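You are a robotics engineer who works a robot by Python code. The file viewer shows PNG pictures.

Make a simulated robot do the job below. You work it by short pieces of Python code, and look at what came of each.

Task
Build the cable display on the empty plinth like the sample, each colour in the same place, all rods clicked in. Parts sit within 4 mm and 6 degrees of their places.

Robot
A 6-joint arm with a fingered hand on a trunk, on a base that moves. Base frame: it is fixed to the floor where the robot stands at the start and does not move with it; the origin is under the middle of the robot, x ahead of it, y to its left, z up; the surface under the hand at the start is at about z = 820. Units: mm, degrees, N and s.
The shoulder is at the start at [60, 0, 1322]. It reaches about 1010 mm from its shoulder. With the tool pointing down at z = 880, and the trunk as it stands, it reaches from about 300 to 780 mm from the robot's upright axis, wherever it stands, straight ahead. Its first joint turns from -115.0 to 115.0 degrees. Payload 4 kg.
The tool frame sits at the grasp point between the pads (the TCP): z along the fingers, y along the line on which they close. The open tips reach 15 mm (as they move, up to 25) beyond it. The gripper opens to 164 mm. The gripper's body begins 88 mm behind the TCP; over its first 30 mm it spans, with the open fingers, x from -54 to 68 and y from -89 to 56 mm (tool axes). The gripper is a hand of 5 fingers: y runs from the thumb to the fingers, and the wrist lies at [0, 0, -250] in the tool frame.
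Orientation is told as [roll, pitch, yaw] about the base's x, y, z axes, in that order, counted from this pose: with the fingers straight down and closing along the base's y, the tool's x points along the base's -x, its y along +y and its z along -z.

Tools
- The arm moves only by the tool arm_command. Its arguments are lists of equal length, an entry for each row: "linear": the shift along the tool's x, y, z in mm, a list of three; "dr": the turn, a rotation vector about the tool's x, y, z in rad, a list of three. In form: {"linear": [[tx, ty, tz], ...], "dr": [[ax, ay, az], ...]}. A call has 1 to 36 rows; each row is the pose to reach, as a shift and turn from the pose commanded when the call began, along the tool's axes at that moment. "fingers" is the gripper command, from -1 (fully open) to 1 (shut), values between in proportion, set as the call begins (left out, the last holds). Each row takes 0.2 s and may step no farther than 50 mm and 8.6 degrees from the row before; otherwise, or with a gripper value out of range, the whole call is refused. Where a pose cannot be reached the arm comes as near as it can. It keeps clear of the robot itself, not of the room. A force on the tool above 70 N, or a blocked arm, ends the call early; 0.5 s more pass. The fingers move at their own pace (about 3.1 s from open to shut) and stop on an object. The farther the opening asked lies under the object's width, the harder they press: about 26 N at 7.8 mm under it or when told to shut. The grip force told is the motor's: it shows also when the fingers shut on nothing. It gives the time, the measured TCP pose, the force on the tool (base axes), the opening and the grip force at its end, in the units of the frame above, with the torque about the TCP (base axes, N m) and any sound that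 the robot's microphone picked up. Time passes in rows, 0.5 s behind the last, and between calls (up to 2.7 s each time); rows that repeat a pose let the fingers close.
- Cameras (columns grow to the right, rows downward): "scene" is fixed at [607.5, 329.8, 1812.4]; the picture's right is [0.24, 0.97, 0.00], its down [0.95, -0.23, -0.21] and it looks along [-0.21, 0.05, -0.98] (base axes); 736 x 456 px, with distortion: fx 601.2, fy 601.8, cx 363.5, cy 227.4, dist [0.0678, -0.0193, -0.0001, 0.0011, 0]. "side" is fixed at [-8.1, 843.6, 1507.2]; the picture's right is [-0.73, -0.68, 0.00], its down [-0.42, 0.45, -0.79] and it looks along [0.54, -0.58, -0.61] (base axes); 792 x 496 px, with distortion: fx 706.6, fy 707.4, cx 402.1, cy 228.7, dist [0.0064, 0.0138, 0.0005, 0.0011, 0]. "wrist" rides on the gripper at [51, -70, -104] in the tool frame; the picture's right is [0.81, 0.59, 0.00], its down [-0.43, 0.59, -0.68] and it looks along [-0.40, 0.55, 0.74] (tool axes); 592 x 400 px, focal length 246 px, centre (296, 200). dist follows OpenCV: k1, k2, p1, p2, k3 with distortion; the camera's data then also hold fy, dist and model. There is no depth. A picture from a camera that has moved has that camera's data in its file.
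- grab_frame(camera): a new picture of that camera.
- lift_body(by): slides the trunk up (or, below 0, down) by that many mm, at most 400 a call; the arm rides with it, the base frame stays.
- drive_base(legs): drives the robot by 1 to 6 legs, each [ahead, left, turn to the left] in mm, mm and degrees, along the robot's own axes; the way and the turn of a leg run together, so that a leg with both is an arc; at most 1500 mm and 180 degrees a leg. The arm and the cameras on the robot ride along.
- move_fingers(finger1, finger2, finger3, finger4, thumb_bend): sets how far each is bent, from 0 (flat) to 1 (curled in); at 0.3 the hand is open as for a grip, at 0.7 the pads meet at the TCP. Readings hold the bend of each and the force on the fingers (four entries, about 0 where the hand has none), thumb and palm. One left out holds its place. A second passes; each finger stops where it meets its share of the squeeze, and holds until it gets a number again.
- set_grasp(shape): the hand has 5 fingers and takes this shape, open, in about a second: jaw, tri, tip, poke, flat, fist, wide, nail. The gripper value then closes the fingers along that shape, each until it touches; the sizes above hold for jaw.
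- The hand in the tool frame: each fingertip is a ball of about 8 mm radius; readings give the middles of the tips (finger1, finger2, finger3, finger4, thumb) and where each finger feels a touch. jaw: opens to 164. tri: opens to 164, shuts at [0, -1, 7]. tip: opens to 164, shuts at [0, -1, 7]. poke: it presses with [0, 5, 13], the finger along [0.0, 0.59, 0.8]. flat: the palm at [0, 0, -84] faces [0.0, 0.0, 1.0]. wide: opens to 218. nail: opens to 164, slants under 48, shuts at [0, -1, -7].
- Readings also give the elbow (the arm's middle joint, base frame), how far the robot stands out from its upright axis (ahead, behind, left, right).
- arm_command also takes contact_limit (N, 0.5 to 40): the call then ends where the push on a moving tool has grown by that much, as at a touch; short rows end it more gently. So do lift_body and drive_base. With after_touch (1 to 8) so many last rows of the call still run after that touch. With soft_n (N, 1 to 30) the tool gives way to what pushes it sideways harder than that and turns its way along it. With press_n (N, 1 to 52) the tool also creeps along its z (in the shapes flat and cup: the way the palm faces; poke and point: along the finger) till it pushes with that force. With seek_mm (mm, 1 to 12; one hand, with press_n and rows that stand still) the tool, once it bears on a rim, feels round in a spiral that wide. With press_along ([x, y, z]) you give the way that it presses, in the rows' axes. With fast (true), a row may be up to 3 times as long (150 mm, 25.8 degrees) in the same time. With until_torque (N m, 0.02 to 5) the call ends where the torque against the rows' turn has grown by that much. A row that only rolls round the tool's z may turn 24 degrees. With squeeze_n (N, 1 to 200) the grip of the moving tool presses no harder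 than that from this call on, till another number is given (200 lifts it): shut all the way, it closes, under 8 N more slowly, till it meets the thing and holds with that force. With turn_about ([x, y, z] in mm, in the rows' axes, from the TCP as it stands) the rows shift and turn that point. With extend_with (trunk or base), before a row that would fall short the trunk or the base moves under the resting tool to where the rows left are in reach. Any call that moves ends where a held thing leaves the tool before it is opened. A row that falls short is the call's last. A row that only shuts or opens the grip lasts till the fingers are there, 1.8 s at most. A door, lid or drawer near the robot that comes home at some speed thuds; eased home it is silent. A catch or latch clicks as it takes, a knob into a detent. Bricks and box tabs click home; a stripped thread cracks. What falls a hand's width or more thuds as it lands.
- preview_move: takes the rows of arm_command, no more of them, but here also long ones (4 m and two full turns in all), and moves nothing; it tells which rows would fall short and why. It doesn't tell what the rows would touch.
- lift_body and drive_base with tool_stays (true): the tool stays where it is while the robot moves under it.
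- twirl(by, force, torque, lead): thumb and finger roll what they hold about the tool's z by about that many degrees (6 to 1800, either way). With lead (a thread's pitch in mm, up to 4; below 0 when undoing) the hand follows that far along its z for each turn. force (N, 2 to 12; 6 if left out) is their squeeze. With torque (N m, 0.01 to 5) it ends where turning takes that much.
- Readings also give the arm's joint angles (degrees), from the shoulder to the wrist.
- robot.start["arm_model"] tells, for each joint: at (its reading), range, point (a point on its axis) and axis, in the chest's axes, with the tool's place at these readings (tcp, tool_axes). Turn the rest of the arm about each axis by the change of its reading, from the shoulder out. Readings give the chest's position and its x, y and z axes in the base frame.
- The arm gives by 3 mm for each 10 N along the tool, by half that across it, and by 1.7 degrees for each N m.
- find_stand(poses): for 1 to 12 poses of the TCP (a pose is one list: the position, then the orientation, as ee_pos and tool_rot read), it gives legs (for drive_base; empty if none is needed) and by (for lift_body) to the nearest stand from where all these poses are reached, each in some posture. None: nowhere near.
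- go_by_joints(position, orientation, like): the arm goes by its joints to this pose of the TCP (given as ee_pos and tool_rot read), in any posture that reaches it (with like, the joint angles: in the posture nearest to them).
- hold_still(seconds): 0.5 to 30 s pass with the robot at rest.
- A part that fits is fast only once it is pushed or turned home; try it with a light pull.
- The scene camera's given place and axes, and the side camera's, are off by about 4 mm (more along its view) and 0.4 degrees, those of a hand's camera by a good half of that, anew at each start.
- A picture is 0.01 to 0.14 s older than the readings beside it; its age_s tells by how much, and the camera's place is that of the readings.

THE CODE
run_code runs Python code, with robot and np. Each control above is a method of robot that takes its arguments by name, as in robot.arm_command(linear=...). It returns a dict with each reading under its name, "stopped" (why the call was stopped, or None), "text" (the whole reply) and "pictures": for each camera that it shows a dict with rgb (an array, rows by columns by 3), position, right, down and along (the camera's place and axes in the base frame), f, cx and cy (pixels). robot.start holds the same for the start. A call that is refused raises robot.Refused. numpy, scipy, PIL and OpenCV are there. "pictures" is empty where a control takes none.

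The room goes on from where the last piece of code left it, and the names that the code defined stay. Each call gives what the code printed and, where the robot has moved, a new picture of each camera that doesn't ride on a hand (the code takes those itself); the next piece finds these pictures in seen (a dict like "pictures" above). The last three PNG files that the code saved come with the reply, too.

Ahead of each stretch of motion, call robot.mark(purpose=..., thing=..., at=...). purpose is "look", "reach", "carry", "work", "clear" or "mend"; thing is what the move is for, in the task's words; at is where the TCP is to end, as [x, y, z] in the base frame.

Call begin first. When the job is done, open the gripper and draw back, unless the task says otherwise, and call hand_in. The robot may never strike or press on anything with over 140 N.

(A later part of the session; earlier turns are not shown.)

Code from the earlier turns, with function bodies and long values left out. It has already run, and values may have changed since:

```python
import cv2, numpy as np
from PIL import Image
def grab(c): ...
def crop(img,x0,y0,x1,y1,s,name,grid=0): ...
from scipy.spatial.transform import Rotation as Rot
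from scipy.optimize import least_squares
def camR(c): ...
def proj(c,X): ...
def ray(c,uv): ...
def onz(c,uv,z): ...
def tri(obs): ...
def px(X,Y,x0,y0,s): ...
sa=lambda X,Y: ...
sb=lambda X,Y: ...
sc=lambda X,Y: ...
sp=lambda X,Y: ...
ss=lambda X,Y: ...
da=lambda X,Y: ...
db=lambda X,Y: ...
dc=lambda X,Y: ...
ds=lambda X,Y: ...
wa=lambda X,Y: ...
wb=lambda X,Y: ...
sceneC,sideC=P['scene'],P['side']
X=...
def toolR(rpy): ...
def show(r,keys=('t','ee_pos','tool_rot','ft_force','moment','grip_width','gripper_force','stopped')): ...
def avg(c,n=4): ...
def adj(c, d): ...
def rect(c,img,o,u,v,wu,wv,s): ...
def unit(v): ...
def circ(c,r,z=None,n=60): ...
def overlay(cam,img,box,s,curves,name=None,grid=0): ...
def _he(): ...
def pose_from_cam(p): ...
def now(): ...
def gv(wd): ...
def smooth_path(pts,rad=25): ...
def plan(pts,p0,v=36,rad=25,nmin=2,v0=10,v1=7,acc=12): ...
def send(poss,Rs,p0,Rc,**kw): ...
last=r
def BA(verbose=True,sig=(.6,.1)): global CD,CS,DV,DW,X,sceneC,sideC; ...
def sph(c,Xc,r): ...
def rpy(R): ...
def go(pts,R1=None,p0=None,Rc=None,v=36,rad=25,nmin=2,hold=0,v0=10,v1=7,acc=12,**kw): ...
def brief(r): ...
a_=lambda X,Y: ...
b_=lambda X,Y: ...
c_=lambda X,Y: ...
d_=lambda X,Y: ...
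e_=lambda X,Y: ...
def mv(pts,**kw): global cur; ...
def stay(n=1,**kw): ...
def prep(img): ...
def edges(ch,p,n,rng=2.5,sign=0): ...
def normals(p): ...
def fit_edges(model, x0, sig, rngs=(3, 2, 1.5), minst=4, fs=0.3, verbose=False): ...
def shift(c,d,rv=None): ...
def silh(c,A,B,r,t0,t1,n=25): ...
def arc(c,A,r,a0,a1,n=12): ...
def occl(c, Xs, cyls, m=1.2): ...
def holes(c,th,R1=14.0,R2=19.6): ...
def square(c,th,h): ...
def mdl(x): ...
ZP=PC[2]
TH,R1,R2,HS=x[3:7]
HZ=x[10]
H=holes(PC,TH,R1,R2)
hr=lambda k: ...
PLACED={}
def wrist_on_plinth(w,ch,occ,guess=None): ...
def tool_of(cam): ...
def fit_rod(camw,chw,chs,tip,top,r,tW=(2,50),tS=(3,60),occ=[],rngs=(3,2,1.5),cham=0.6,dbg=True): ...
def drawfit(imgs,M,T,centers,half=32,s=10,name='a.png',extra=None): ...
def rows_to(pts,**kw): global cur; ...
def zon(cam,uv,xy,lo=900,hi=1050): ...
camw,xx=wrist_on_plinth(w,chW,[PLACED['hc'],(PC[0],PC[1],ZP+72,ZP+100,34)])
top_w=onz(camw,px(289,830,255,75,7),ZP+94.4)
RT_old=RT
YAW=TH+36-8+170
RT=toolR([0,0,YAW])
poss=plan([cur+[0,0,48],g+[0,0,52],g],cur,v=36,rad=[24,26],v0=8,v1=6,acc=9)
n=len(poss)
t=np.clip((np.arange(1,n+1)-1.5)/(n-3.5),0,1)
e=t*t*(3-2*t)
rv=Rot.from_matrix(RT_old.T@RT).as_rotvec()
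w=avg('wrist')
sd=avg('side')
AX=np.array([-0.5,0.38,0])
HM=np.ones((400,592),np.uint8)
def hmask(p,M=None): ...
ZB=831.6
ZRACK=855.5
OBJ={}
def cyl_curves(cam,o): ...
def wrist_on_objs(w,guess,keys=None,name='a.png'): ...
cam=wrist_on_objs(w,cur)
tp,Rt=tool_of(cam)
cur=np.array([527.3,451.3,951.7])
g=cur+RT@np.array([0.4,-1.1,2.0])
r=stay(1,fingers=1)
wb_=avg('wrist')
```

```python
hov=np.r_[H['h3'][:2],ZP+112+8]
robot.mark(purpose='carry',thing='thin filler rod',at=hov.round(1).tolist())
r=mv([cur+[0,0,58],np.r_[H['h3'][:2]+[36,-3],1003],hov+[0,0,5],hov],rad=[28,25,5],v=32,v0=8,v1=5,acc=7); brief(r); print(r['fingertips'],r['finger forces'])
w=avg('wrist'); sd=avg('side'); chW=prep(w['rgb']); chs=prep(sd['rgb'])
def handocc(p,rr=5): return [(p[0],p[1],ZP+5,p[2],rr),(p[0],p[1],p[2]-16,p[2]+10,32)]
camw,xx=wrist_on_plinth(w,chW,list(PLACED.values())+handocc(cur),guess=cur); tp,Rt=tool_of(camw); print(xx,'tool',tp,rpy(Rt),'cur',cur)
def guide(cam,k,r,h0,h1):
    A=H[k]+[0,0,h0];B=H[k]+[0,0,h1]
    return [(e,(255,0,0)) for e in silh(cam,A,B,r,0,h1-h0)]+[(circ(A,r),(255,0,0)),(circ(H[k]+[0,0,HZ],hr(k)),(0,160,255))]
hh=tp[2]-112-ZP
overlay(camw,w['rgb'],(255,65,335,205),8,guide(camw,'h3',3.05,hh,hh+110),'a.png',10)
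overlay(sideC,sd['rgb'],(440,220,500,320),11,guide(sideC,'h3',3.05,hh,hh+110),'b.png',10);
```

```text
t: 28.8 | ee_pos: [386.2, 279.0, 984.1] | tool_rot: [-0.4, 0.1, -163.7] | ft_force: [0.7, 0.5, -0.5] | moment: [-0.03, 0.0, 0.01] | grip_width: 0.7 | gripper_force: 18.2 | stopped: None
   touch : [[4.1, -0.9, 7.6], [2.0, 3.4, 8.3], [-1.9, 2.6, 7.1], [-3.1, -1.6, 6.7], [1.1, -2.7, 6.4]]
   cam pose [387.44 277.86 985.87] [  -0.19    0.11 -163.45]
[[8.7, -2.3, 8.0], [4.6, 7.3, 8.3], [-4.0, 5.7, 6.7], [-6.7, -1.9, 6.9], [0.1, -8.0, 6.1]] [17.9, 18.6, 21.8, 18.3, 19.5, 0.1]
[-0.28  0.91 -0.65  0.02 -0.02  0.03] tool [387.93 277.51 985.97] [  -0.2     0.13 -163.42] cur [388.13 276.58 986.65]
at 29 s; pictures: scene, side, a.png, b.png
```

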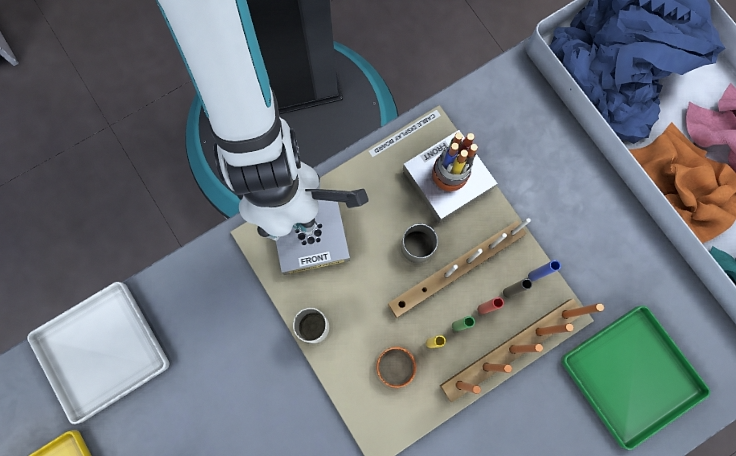

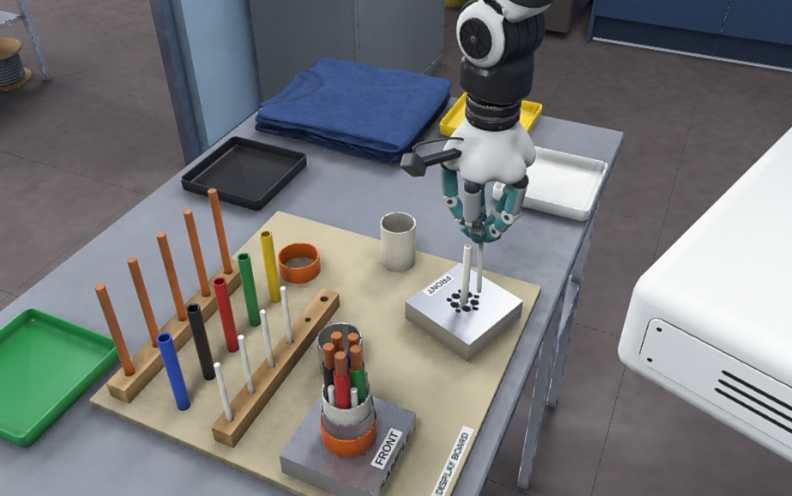

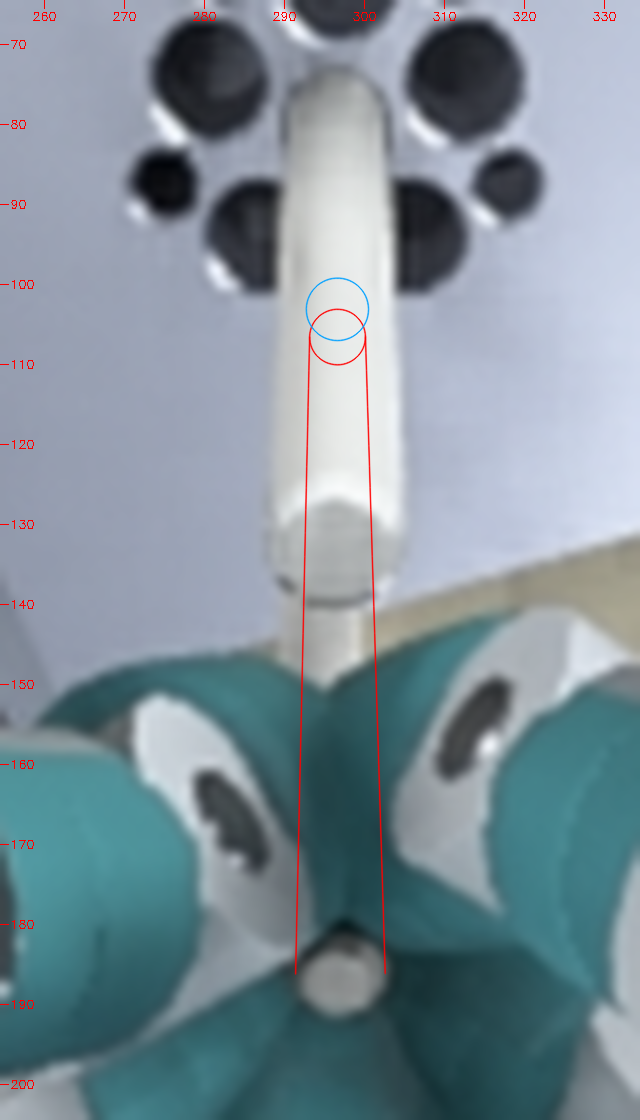

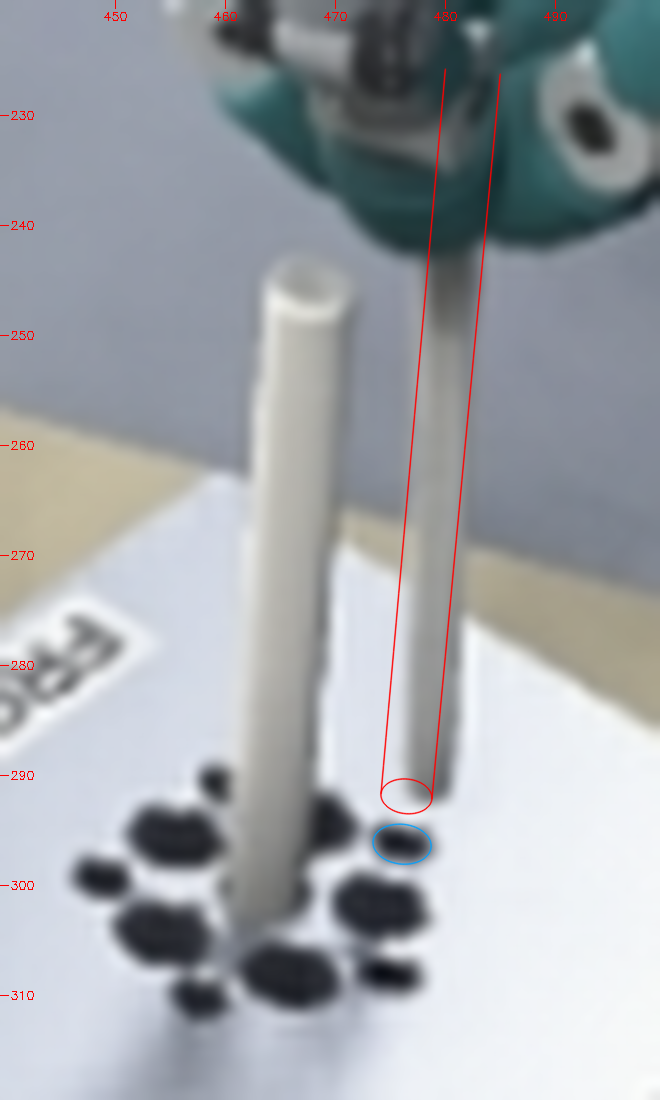

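```python
w_old,sd_old=w,sd
w=avg('wrist',6); sd=avg('side',6); sc_=avg('scene',4); chW=prep(w['rgb']); chs=prep(sd['rgb'])
a=crop(w_old['rgb'],280,130,312,200,14,None,5); b=crop(w['rgb'],280,130,312,200,14,None,5); Image.fromarray(np.hstack([a,b])).save('a.png')
a=crop(sd_old['rgb'],466,236,494,304,15,None,5); b=crop(sd['rgb'],466,236,494,304,15,None,5); Image.fromarray(np.hstack([a,b])).save('b.png')
overlay(sceneC,sc_['rgb'],(280,200,335,255),16,guide(sceneC,'h3',3.05,hh,hh+110),'c.png',10);
```

```text
at 29 s; pictures: a.png, b.png, c.png
```

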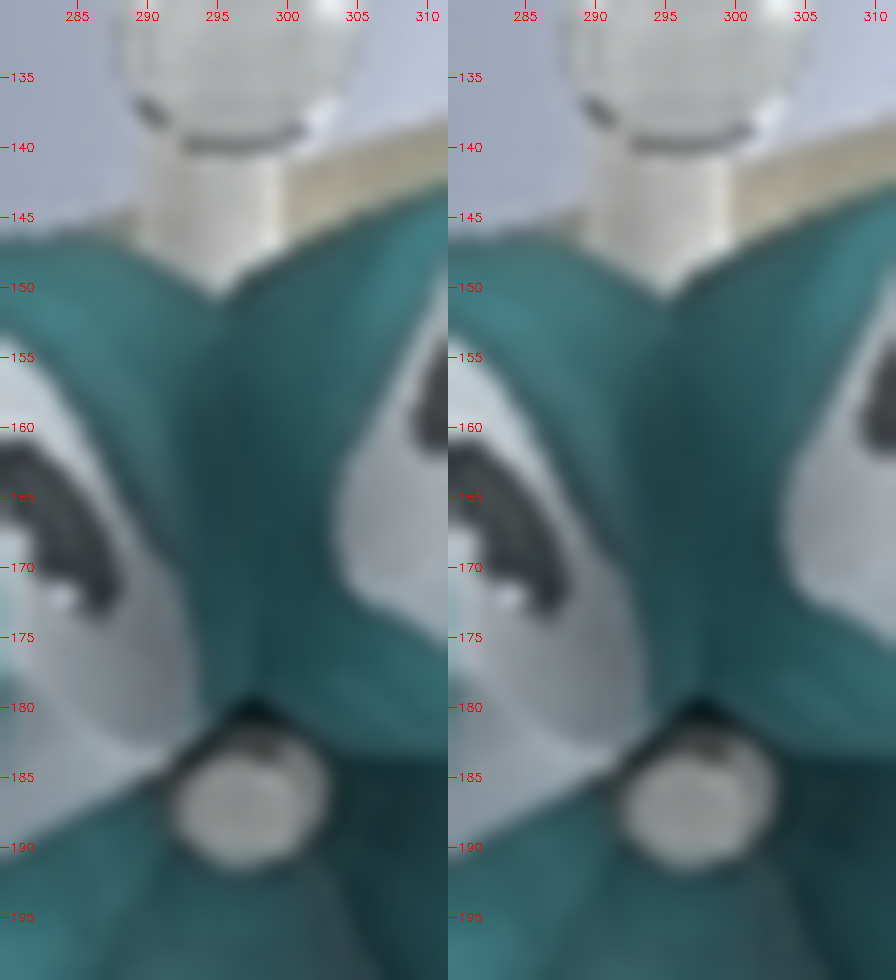

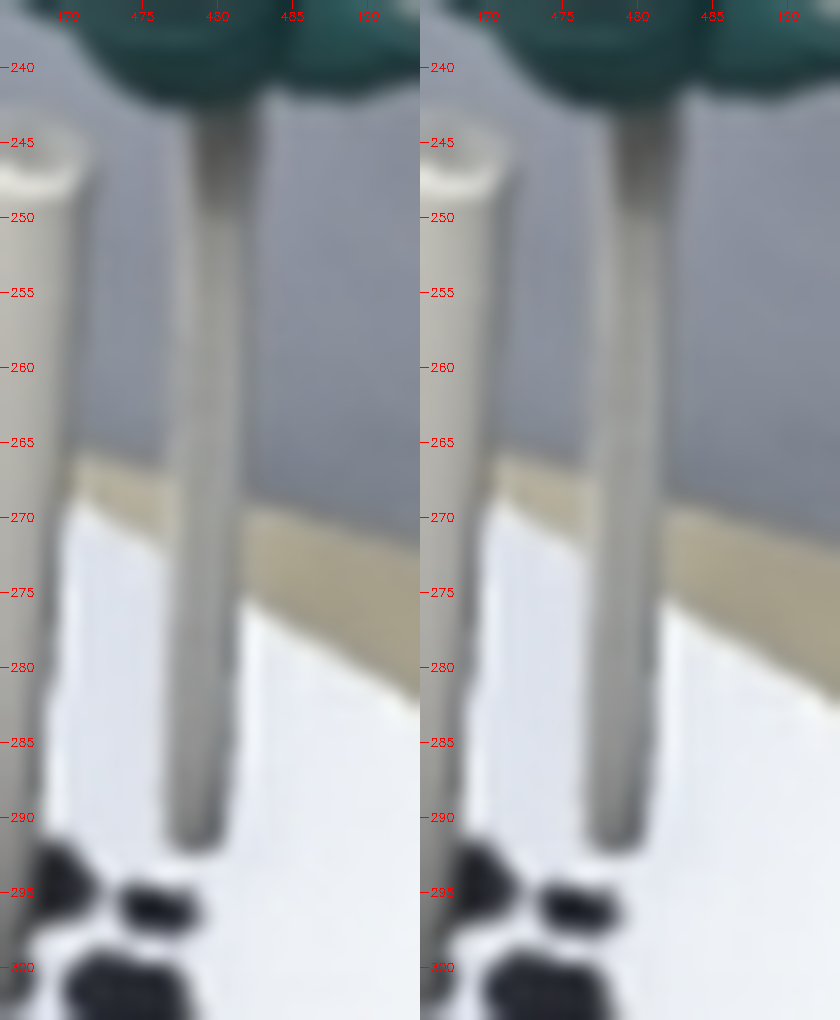

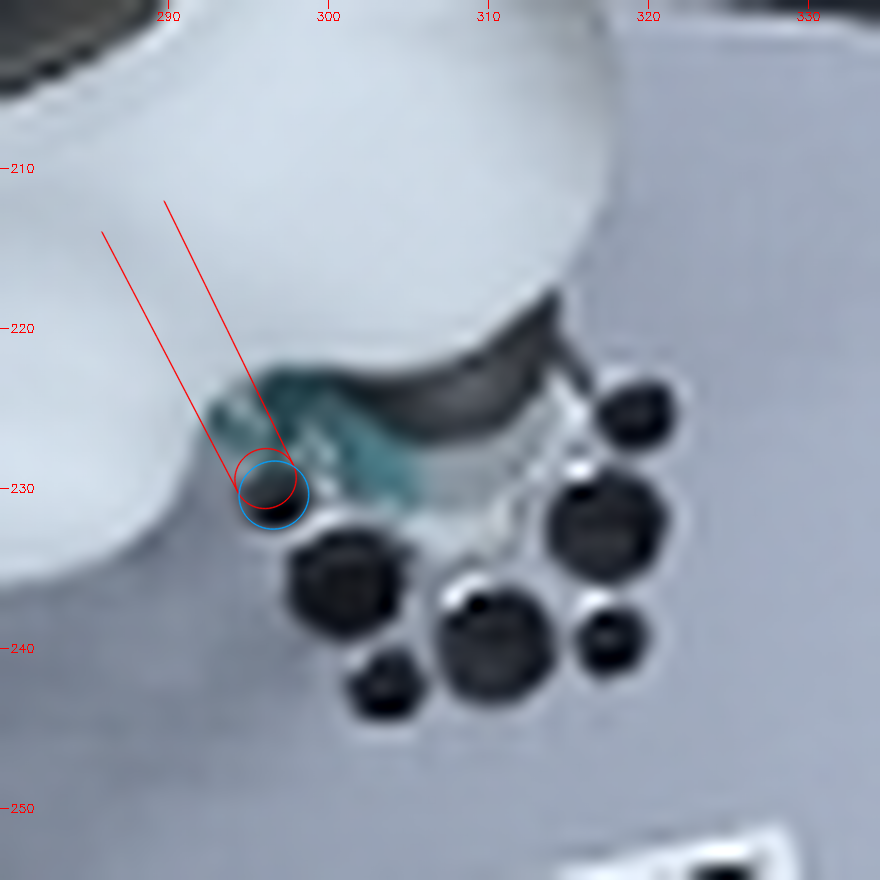

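```python
def axis_fit(camw,tp,Rt,L,top_px=None,tip_px=[],on_axis=[],ztop=2,sL=0.7):
    # tip_px: (cam,uv,sigma) of the tip's centre; on_axis: (cam,uv,sigma)
    B0=tp+Rt@(AX+[0,0,ztop]); A0_=B0-[0,0,L]
    def res(x):
        A,B=x[:3],x[3:]; o=[(np.linalg.norm(B-A)-L)/sL]
        o+=list((Rt.T@(B-tp)-AX-[0,0,ztop])/[.8,.8,1.2])
        if top_px is not None: o+=list((proj(camw,B)[0]-top_px)/.3)
        for c,uv,s in tip_px: o+=list((proj(c,A)[0]-uv)/s)
        for c,uv,s in on_axis:
            a,b=proj(c,[A,B]); d=unit(b-a); o.append((d[0]*(uv[1]-a[1])-d[1]*(uv[0]-a[0]))/s)
        return np.array(o)
    s=least_squares(res,np.r_[A0_,B0]); sdv=np.sqrt(np.diag(np.linalg.inv(s.jac.T@s.jac)))
    print('res',s.fun,'sd',sdv)
    return s.x[:3],s.x[3:]
A,B=axis_fit(camw,tp,Rt,110,(296.7,187.3),[(sideC,(478.45,291.35),.25),(sceneC,(295.6,228.3),.6)],[(sideC,(479.0,280),.2),(sideC,(480.3,246),.3),(camw,(294.45,143),.25)])
print('tip-hole',A-H['h3'],'top-hole',B-H['h3'],'top in tool',Rt.T@(B-tp))
```

```text
res [-0.65  1.17 -0.74 -1.84 -0.46 -0.15 -0.24  0.56 -0.11 -1.81  0.03 -1.59  1.2 ] sd [0.27 0.39 0.5  0.19 0.38 0.49]
tip-hole [-3.06  0.05 10.04] top-hole [  0.15   1.25 119.53] top in tool [ 0.43 -0.21 -0.21]
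at 29 s; pictures: none, as the robot has not moved
```

```python
RC=RT.copy()
def mv(pts,R1=None,**kw):
    global cur,RC
    pts=[np.array(p,float) for p in pts]; R1=RC if R1 is None else R1
    r=go(pts,R1=R1,p0=cur,Rc=RC,**kw); RC=R1
    if r['stopped']: print('STOPPED',r['stopped']); cur=now()[0]
    else: cur=pts[-1].copy()
    return r
def rows_to(pts,**kw):
    global cur
    pts=[np.array(p,float) for p in pts]
    r=send(pts,[RC]*len(pts),cur,RC,**kw)
    if r['stopped'] or 'press_n' in kw:
        print('STOPPED',r['stopped']); cur=np.r_[pts[-1][:2],0.6*now()[0][2]+0.4*(r['ee_pos'][2]+1.5)]
    else: cur=pts[-1].copy()
    return r
def align(A,B,tp,target):
    d=unit(B-A); ax=np.cross(d,[0,0,1]); Rf=Rot.from_rotvec(ax).as_matrix()
    return target+Rf@(tp-A),Rf
cur=tp.copy()
p1,Rf=align(A,B,tp,H['h3']+[0,0,3.5]); print(p1-cur)
robot.mark(purpose='carry',thing='thin filler rod',at=p1.round(1).tolist())
r=mv([p1],R1=Rf@RC,nmin=2); brief(r)
w=avg('wrist'); sd=avg('side'); sc_=avg('scene'); chW=prep(w['rgb']); chs=prep(sd['rgb'])
camw,xx=wrist_on_plinth(w,chW,list(PLACED.values())+handocc(cur),guess=cur); tp,Rt=tool_of(camw); print(xx,'tool',tp,rpy(Rt),'cur',cur)
def look3(k,r,h0,L,camw,w,sd,sc_):
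    c=proj(camw,H[k]+[0,0,h0])[0]
    overlay(camw,w['rgb'],(265,min(c[1]-20,85),330,205),9,guide(camw,k,r,h0,h0+L),'a.png',10)
    c=proj(sideC,H[k])[0]
    overlay(sideC,sd['rgb'],(c[0]-22,c[1]-68,c[0]+22,c[1]+12),14,guide(sideC,k,r,h0,h0+L),'b.png',10)
    c=proj(sceneC,H[k])[0]
    overlay(sceneC,sc_['rgb'],(c[0]-16,c[1]-16,c[0]+16,c[1]+16),16,guide(sceneC,k,r,h0,h0+L),'c.png',10)
look3('h3',3.05,3.5,110,camw,w,sd,sc_)
```

```text
[-0.15 -1.25 -6.5 ]
t: 29.5 | ee_pos: [387.1, 276.7, 977.0] | tool_rot: [-0.2, 1.5, -163.5] | ft_force: [0.7, 0.3, -0.9] | moment: [0.0, 0.01, 0.01] | grip_width: 0.7 | gripper_force: 18.3 | stopped: None
   touch : [[4.6, -1.7, 6.9], [1.5, 4.6, 7.6], [-1.0, 2.6, 7.0], [-3.3, -1.3, 6.8], [0.6, -2.2, 6.0]]
   cam pose [388.49 275.44 979.38] [  -0.23    1.55 -163.35]
[-2.26 -0.91  0.21  0.01 -0.66  0.06] tool [386.79 275.34 979.37] [  -0.05    2.18 -163.29] cur [387.78 276.26 979.47]
at 30 s; pictures: scene, side, a.png, b.png, c.png
```

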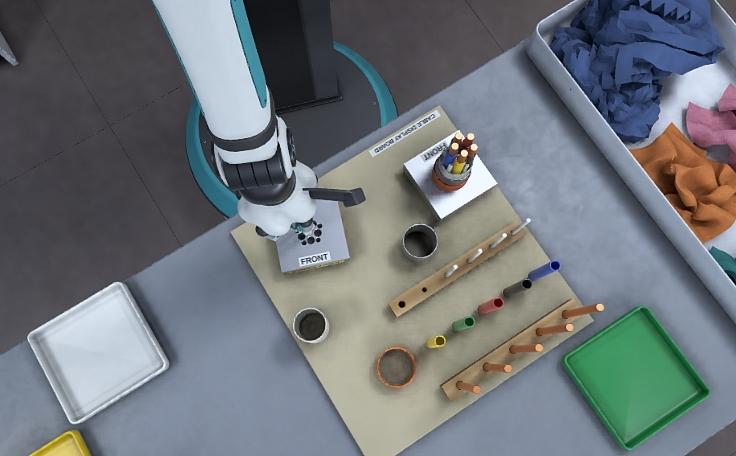

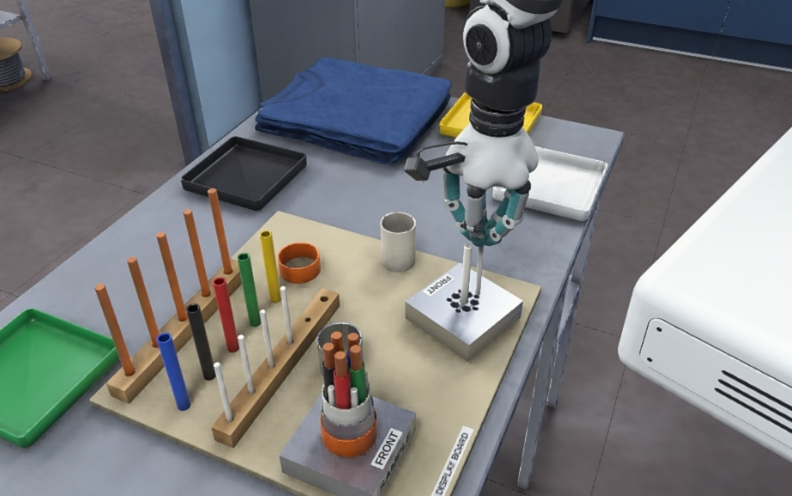

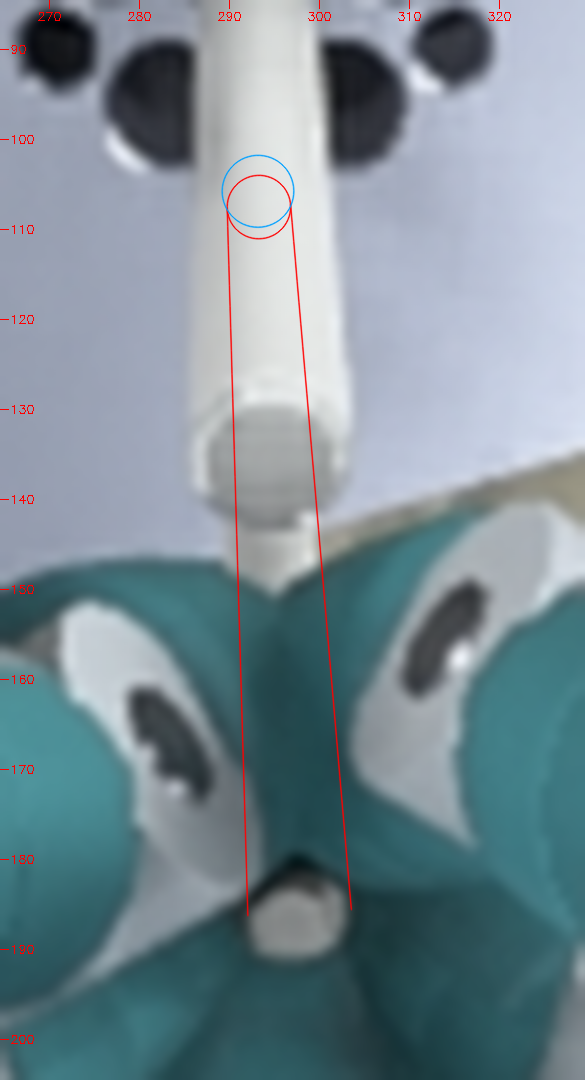

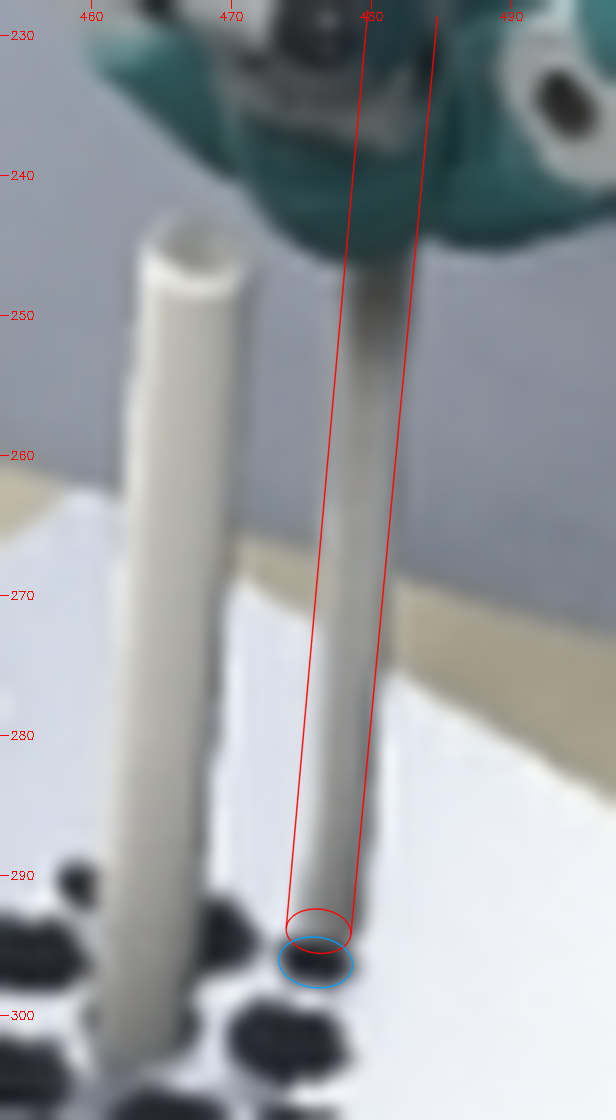

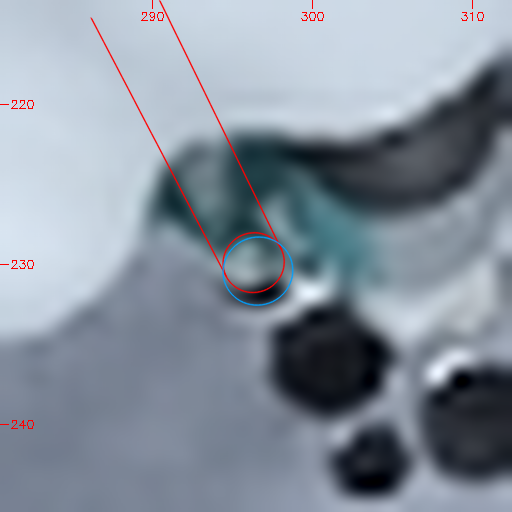

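```python
def fit_edges(model,x0,sig,rngs=(3,2,1.5),minst=4,fs=0.3,verbose=False,pw=0.6):
    x=np.array(x0,float); x0=x.copy(); sig=np.array(sig,float)
    for rng in rngs:
        M=model(x); T=[]
        for ch,p,mask in M:
            n=normals(p); off,st=edges(ch,p,n,rng)
            wgt=np.clip(st/20,0,1)*(st>minst)*(1 if mask is None else mask)
            h,w_=ch[0].shape; wgt=wgt*(p[:,0]>2)*(p[:,1]>2)*(p[:,0]<w_-3)*(p[:,1]<h-3)
            T.append((p+off[:,None]*n,n,np.sqrt(wgt)))
        f=fs*max(1,rng/1.5)
        def res(x):
            e=np.concatenate([((p-q)*n).sum(1)*wg for (ch,p,m),(q,n,wg) in zip(model(x),T)])
            return np.r_[np.sign(e)*f*np.sqrt(np.log1p((e/f)**2)),pw*(x-x0)/sig]
        s=least_squares(res,x,diff_step=None,max_nfev=25); x=s.x
    if verbose: print('rms',np.sqrt(np.median(s.fun[s.fun!=0]**2)).round(3))
    return x,T
camw,xx=wrist_on_plinth(w,chW,list(PLACED.values())+handocc(cur),guess=cur); tp,Rt=tool_of(camw); print(xx,'tool',tp,rpy(Rt),'cur',cur)
t=cur+[0.6,0.55,0]
pts=[t+[0,0,-d] for d in (1,3,5,6.5,8,9.5,11,12.5)]
robot.mark(purpose='carry',thing='thin filler rod',at=pts[-1].round(1).tolist())
r=rows_to(pts,contact_limit=2.5); brief(r); print(r['finger forces'])
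w=avg('wrist'); sd=avg('side'); sc_=avg('scene'); chW=prep(w['rgb'])
camw,xx=wrist_on_plinth(w,chW,list(PLACED.values())+handocc(cur),guess=cur); tp,Rt=tool_of(camw); print(xx,'tool',tp,rpy(Rt),'cur',cur,'depth',ZP-(tp[2]-109.5))
look3('h3',3.05,0,tp[2]-ZP,camw,w,sd,sc_)
```

```text
[ 0.31 -0.91 -0.04 -0.   -0.01  0.01] tool [388.11 275.35 979.43] [  -0.23    1.55 -163.34] cur [387.78 276.26 979.47]
t: 31.5 | ee_pos: [388.1, 275.5, 965.5] | tool_rot: [-0.4, 1.6, -163.5] | ft_force: [-0.9, 0.2, -0.5] | moment: [0.01, 0.0, 0.0] | grip_width: 0.7 | gripper_force: 18.1 | stopped: None
   touch : [[3.9, -1.1, 7.0], [2.3, 4.1, 7.6], [-0.8, 2.7, 7.7], [-2.2, -0.9, 7.4], [0.3, -2.4, 5.7]]
   cam pose [388.56 275.74 965.31] [  -0.26    1.59 -163.42]
[17.3, 17.4, 22.9, 17.9, 19.1, 0.1]
[ 0.28 -1.8  -0.48 -0.   -0.01  0.01] tool [388.68 275.01 966.49] [  -0.25    1.6  -163.41] cur [388.38 276.81 966.97] depth 9.661407399074506
at 32 s; pictures: scene, side, a.png, b.png, c.png
```

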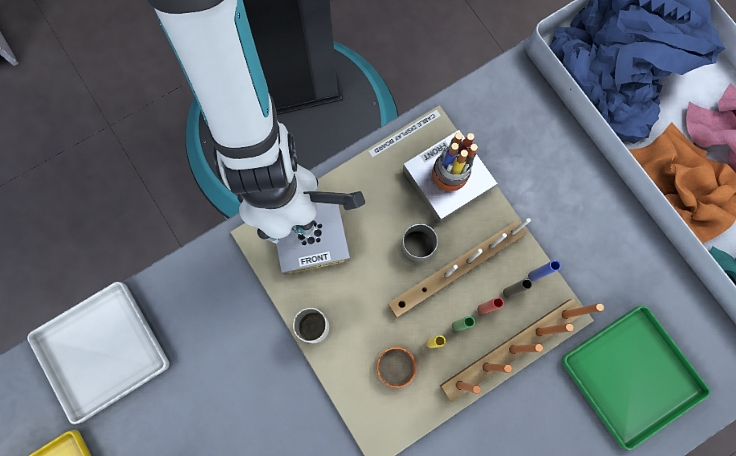

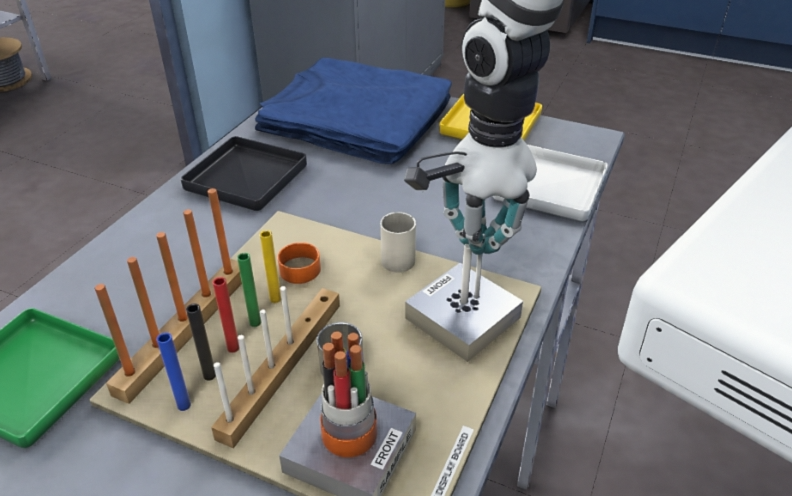

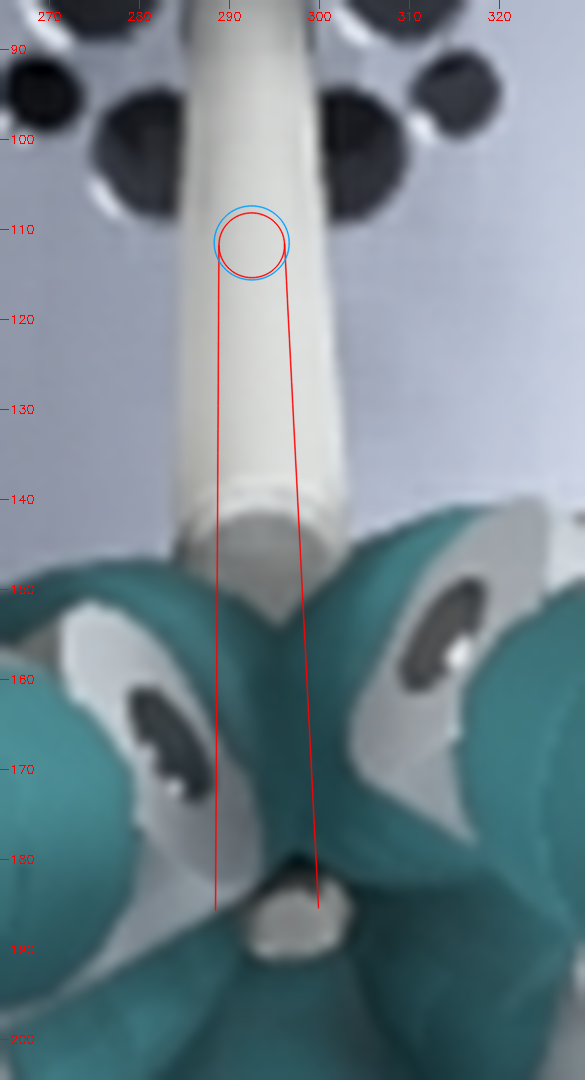

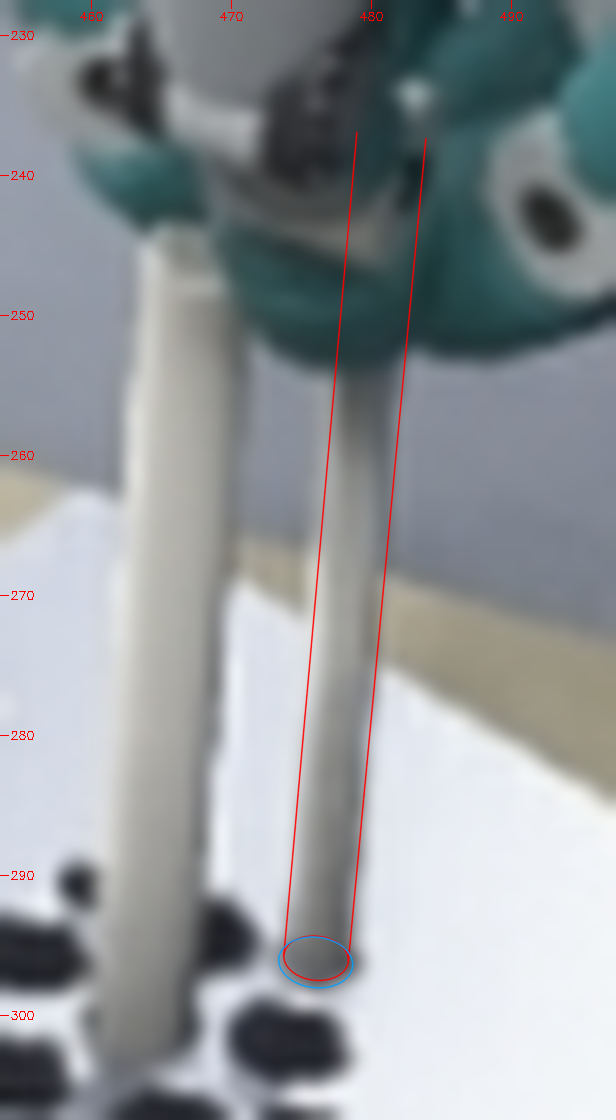

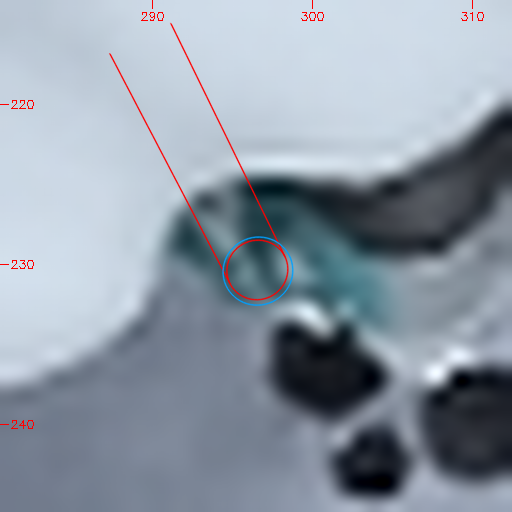

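```python
cur=tp.copy()
t=cur+[-0.8,-0.6,0]
pts=[t+[0,0,-d] for d in (1.5,3,4.5,6,7.5,9)]
robot.mark(purpose='work',thing='thin filler rod',at=(t+[0,0,-6.5]).round(1).tolist())
r=rows_to(pts,contact_limit=4); brief(r); print(r['finger forces'],r['fingertips'])
w=avg('wrist'); sd=avg('side'); sc_=avg('scene'); chW=prep(w['rgb'])
camw,xx=wrist_on_plinth(w,chW,list(PLACED.values())+handocc(cur),guess=cur); tp,Rt=tool_of(camw); print(xx,'tool',tp,rpy(Rt),'cur',cur,'depth',ZP-(tp[2]-109.5))
look3('h3',3.05,0,94,camw,w,sd,sc_)
```

```text
STOPPED stopped in row 6: the force on the tool changed by as much as was asked; the commanded pose now lies on the row's line, as far along as the tool got
t: 33.5 | ee_pos: [386.6, 276.2, 957.9] | tool_rot: [-0.4, 1.6, -163.5] | ft_force: [-0.2, -0.2, -0.2] | moment: [0.03, -0.04, 0.0] | grip_width: 1.1 | gripper_force: 26.2 | stopped: stopped in row 6: the force on the tool changed by as much as was asked; the commanded pose now lies on the row's line, as far along as the tool got
   touch : [[4.2, -1.3, 6.9], [2.4, 4.0, 7.9], [-1.6, 2.0, 7.1], [-3.3, -1.6, 6.2], [1.6, -3.0, 6.3]]
   heard : snap
   stopped in row 6 : the force on the tool changed by as much as was asked; the commanded pose now lies on the row's line, as far along as the tool got
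   cam pose [386.99 275.38 959.15] [  -0.17    1.55 -163.45]
[24.3, 24.3, 31.7, 24.2, 26.9, 0.1] [[8.7, -2.3, 8.0], [5.2, 6.8, 8.5], [-4.0, 5.7, 6.7], [-7.0, -1.6, 6.1], [0.1, -8.0, 6.1]]
[-0.36  0.64  0.21  0.   -0.    0.01] tool [387.53 275.05 959.45] [  -0.17    1.55 -163.44] cur [387.88 274.41 959.25] depth 16.69867178269044
at 33 s; pictures: scene, side, a.png, b.png, c.png
```

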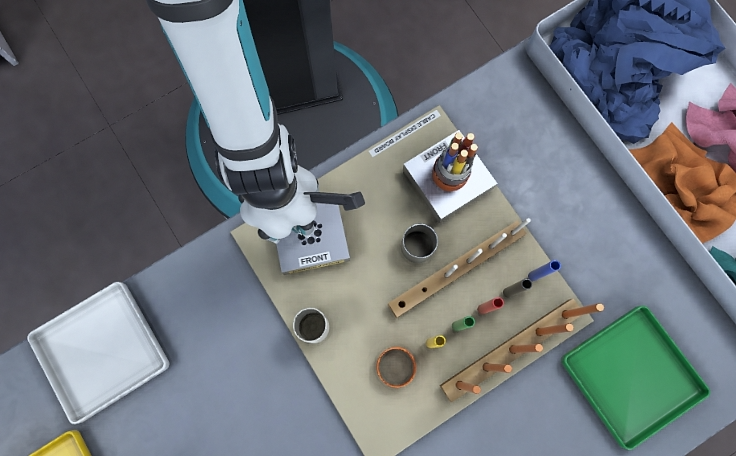

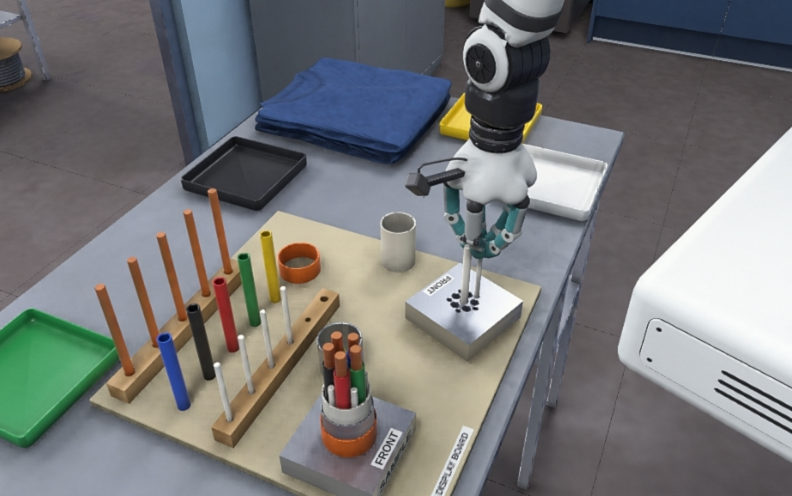

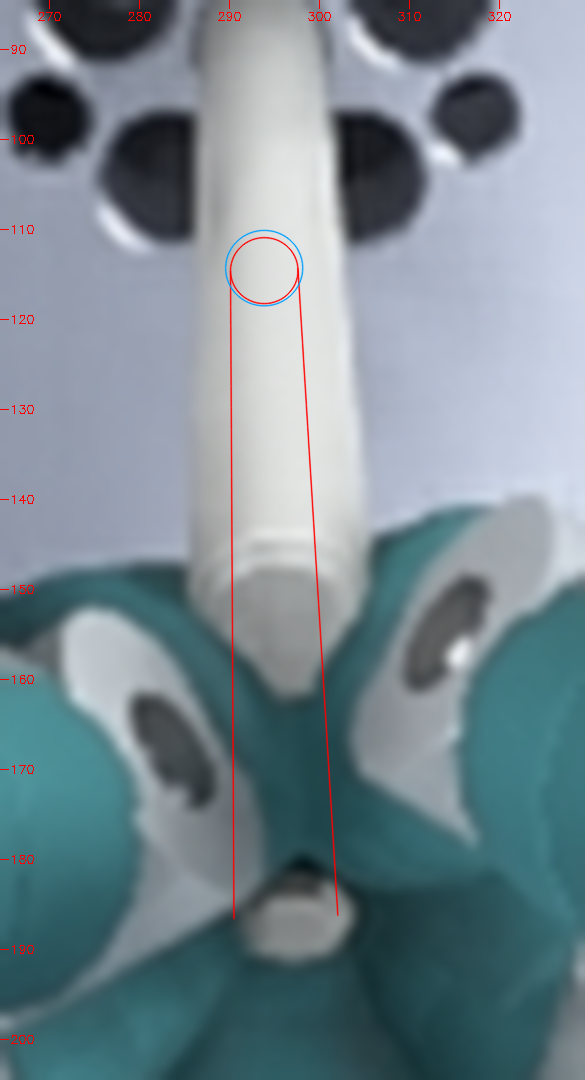

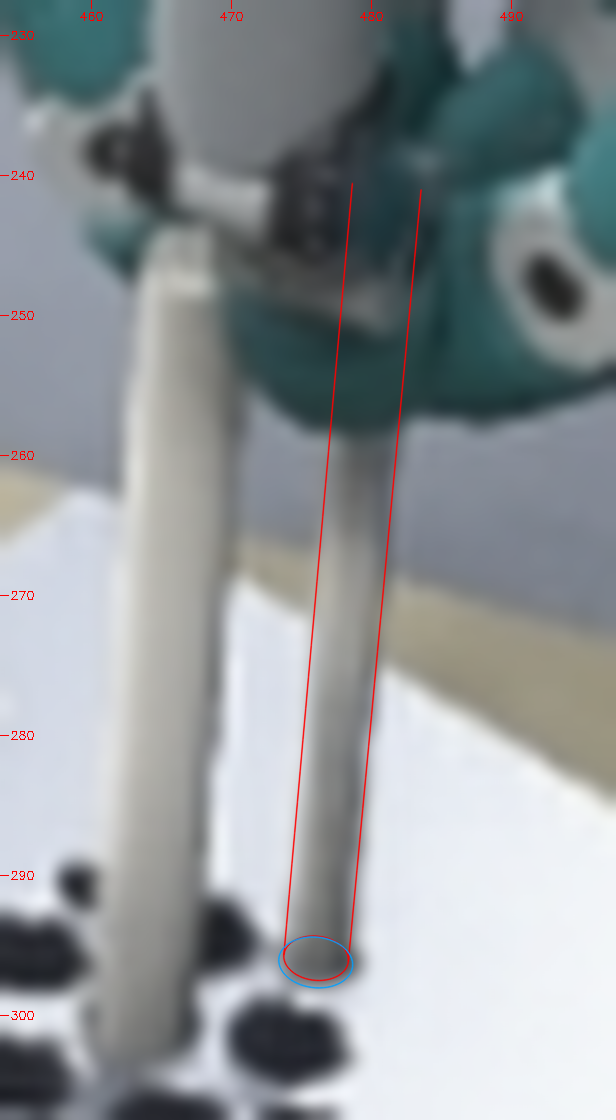

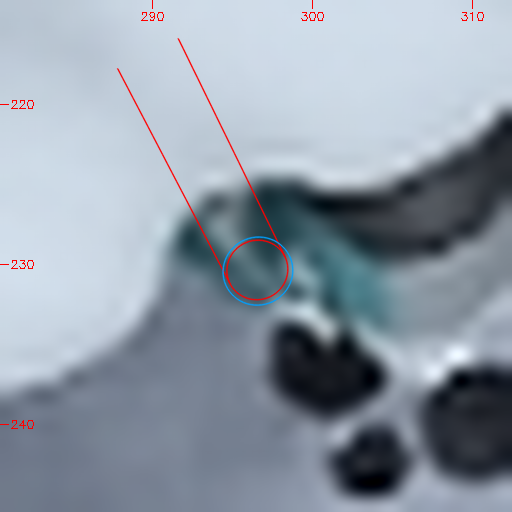

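```python
def pull(thing,d=1.1):
    robot.mark(purpose='work',thing=thing,at=(cur+[0,0,d]).round(1).tolist())
    f0=last['ft_force'][2]
    r=rows_to([cur+[0,0,d]]*2); print('PULL force',f0,'->',r['ft_force'],r.get('mean force'),r.get('heard'))
    return r
def letgo(thing,wd,up=22):
    robot.mark(purpose='clear',thing=thing,at=(cur+[0,0,up]).round(1).tolist())
    r=rows_to([cur,cur+[0,0,up*.2],cur+[0,0,up*.55],cur+[0,0,up]],fingers=gv(wd)); print('LET GO',r['grip_width'],r['ft_force'],r.get('heard'),r.get('touch'))
    return r
def reach(key,thing,dz,wd=24,up=25,via=None):
    global cur
    o=OBJ[key]; g=o['B']+[0,0,dz]-RT@AX
    robot.mark(purpose='reach',thing=thing,at=g.round(1).tolist())
    pts=via if via is not None else [np.r_[cur[:2],max(cur[2]+up,g[2]+45)],g+[0,0,50]]
    r=mv(pts+[g],R1=RT,v=38,rad=[24]*(len(pts)-1)+[28],v0=10,v1=6,acc=10,fingers=gv(wd)); brief(r)
    w=avg('wrist'); cam=wrist_on_objs(w,cur); tp,Rt=tool_of(cam); e=Rt.T@(o['B']-tp)-AX
    print('tool',tp,rpy(Rt),'cur',cur,'top in tool',e); cur=tp.copy()
    crop(w['rgb'],250,90,350,230,6,'b.png',10)
    return e
cur=tp.copy(); print(last['ft_force'])
r=pull('thin filler rod')
if r['ft_force'][2]<-2:
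    letgo('thin filler rod',9.5)
    PLACED['h3']=(H['h3'][0],H['h3'][1],ZP,ZP+94,3.05); OBJ.pop('w1')
    e=reach('w2','thin filler rod',1.0)
    crop(avg('side')['rgb'],430,230,500,325,10,'c.png',10);
```

```text
[-0.2, -0.2, -0.2]
PULL force -0.2 -> [0.9, -0.5, -3.7] None None
LET GO 10.3 [-0.9, 0.3, 0.5] None None
t: 39.2 | ee_pos: [513.6, 494.0, 946.2] | tool_rot: [-0.4, -0.2, -163.6] | ft_force: [-0.3, 0.4, -0.5] | moment: [0.03, -0.02, 0.0] | grip_width: 23.9 | gripper_force: 0.1 | stopped: None
   cam pose [513.74 492.09 948.39] [  -0.09    0.01 -163.57]
rms 0.313
tool [513.95 493.12 947.34] [  -0.22   -0.01 -163.37] cur [513.67 493.37 948.63] top in tool [-0.19 -0.32 -0.29]
at 39 s; pictures: scene, side, a.png, b.png, c.png
```

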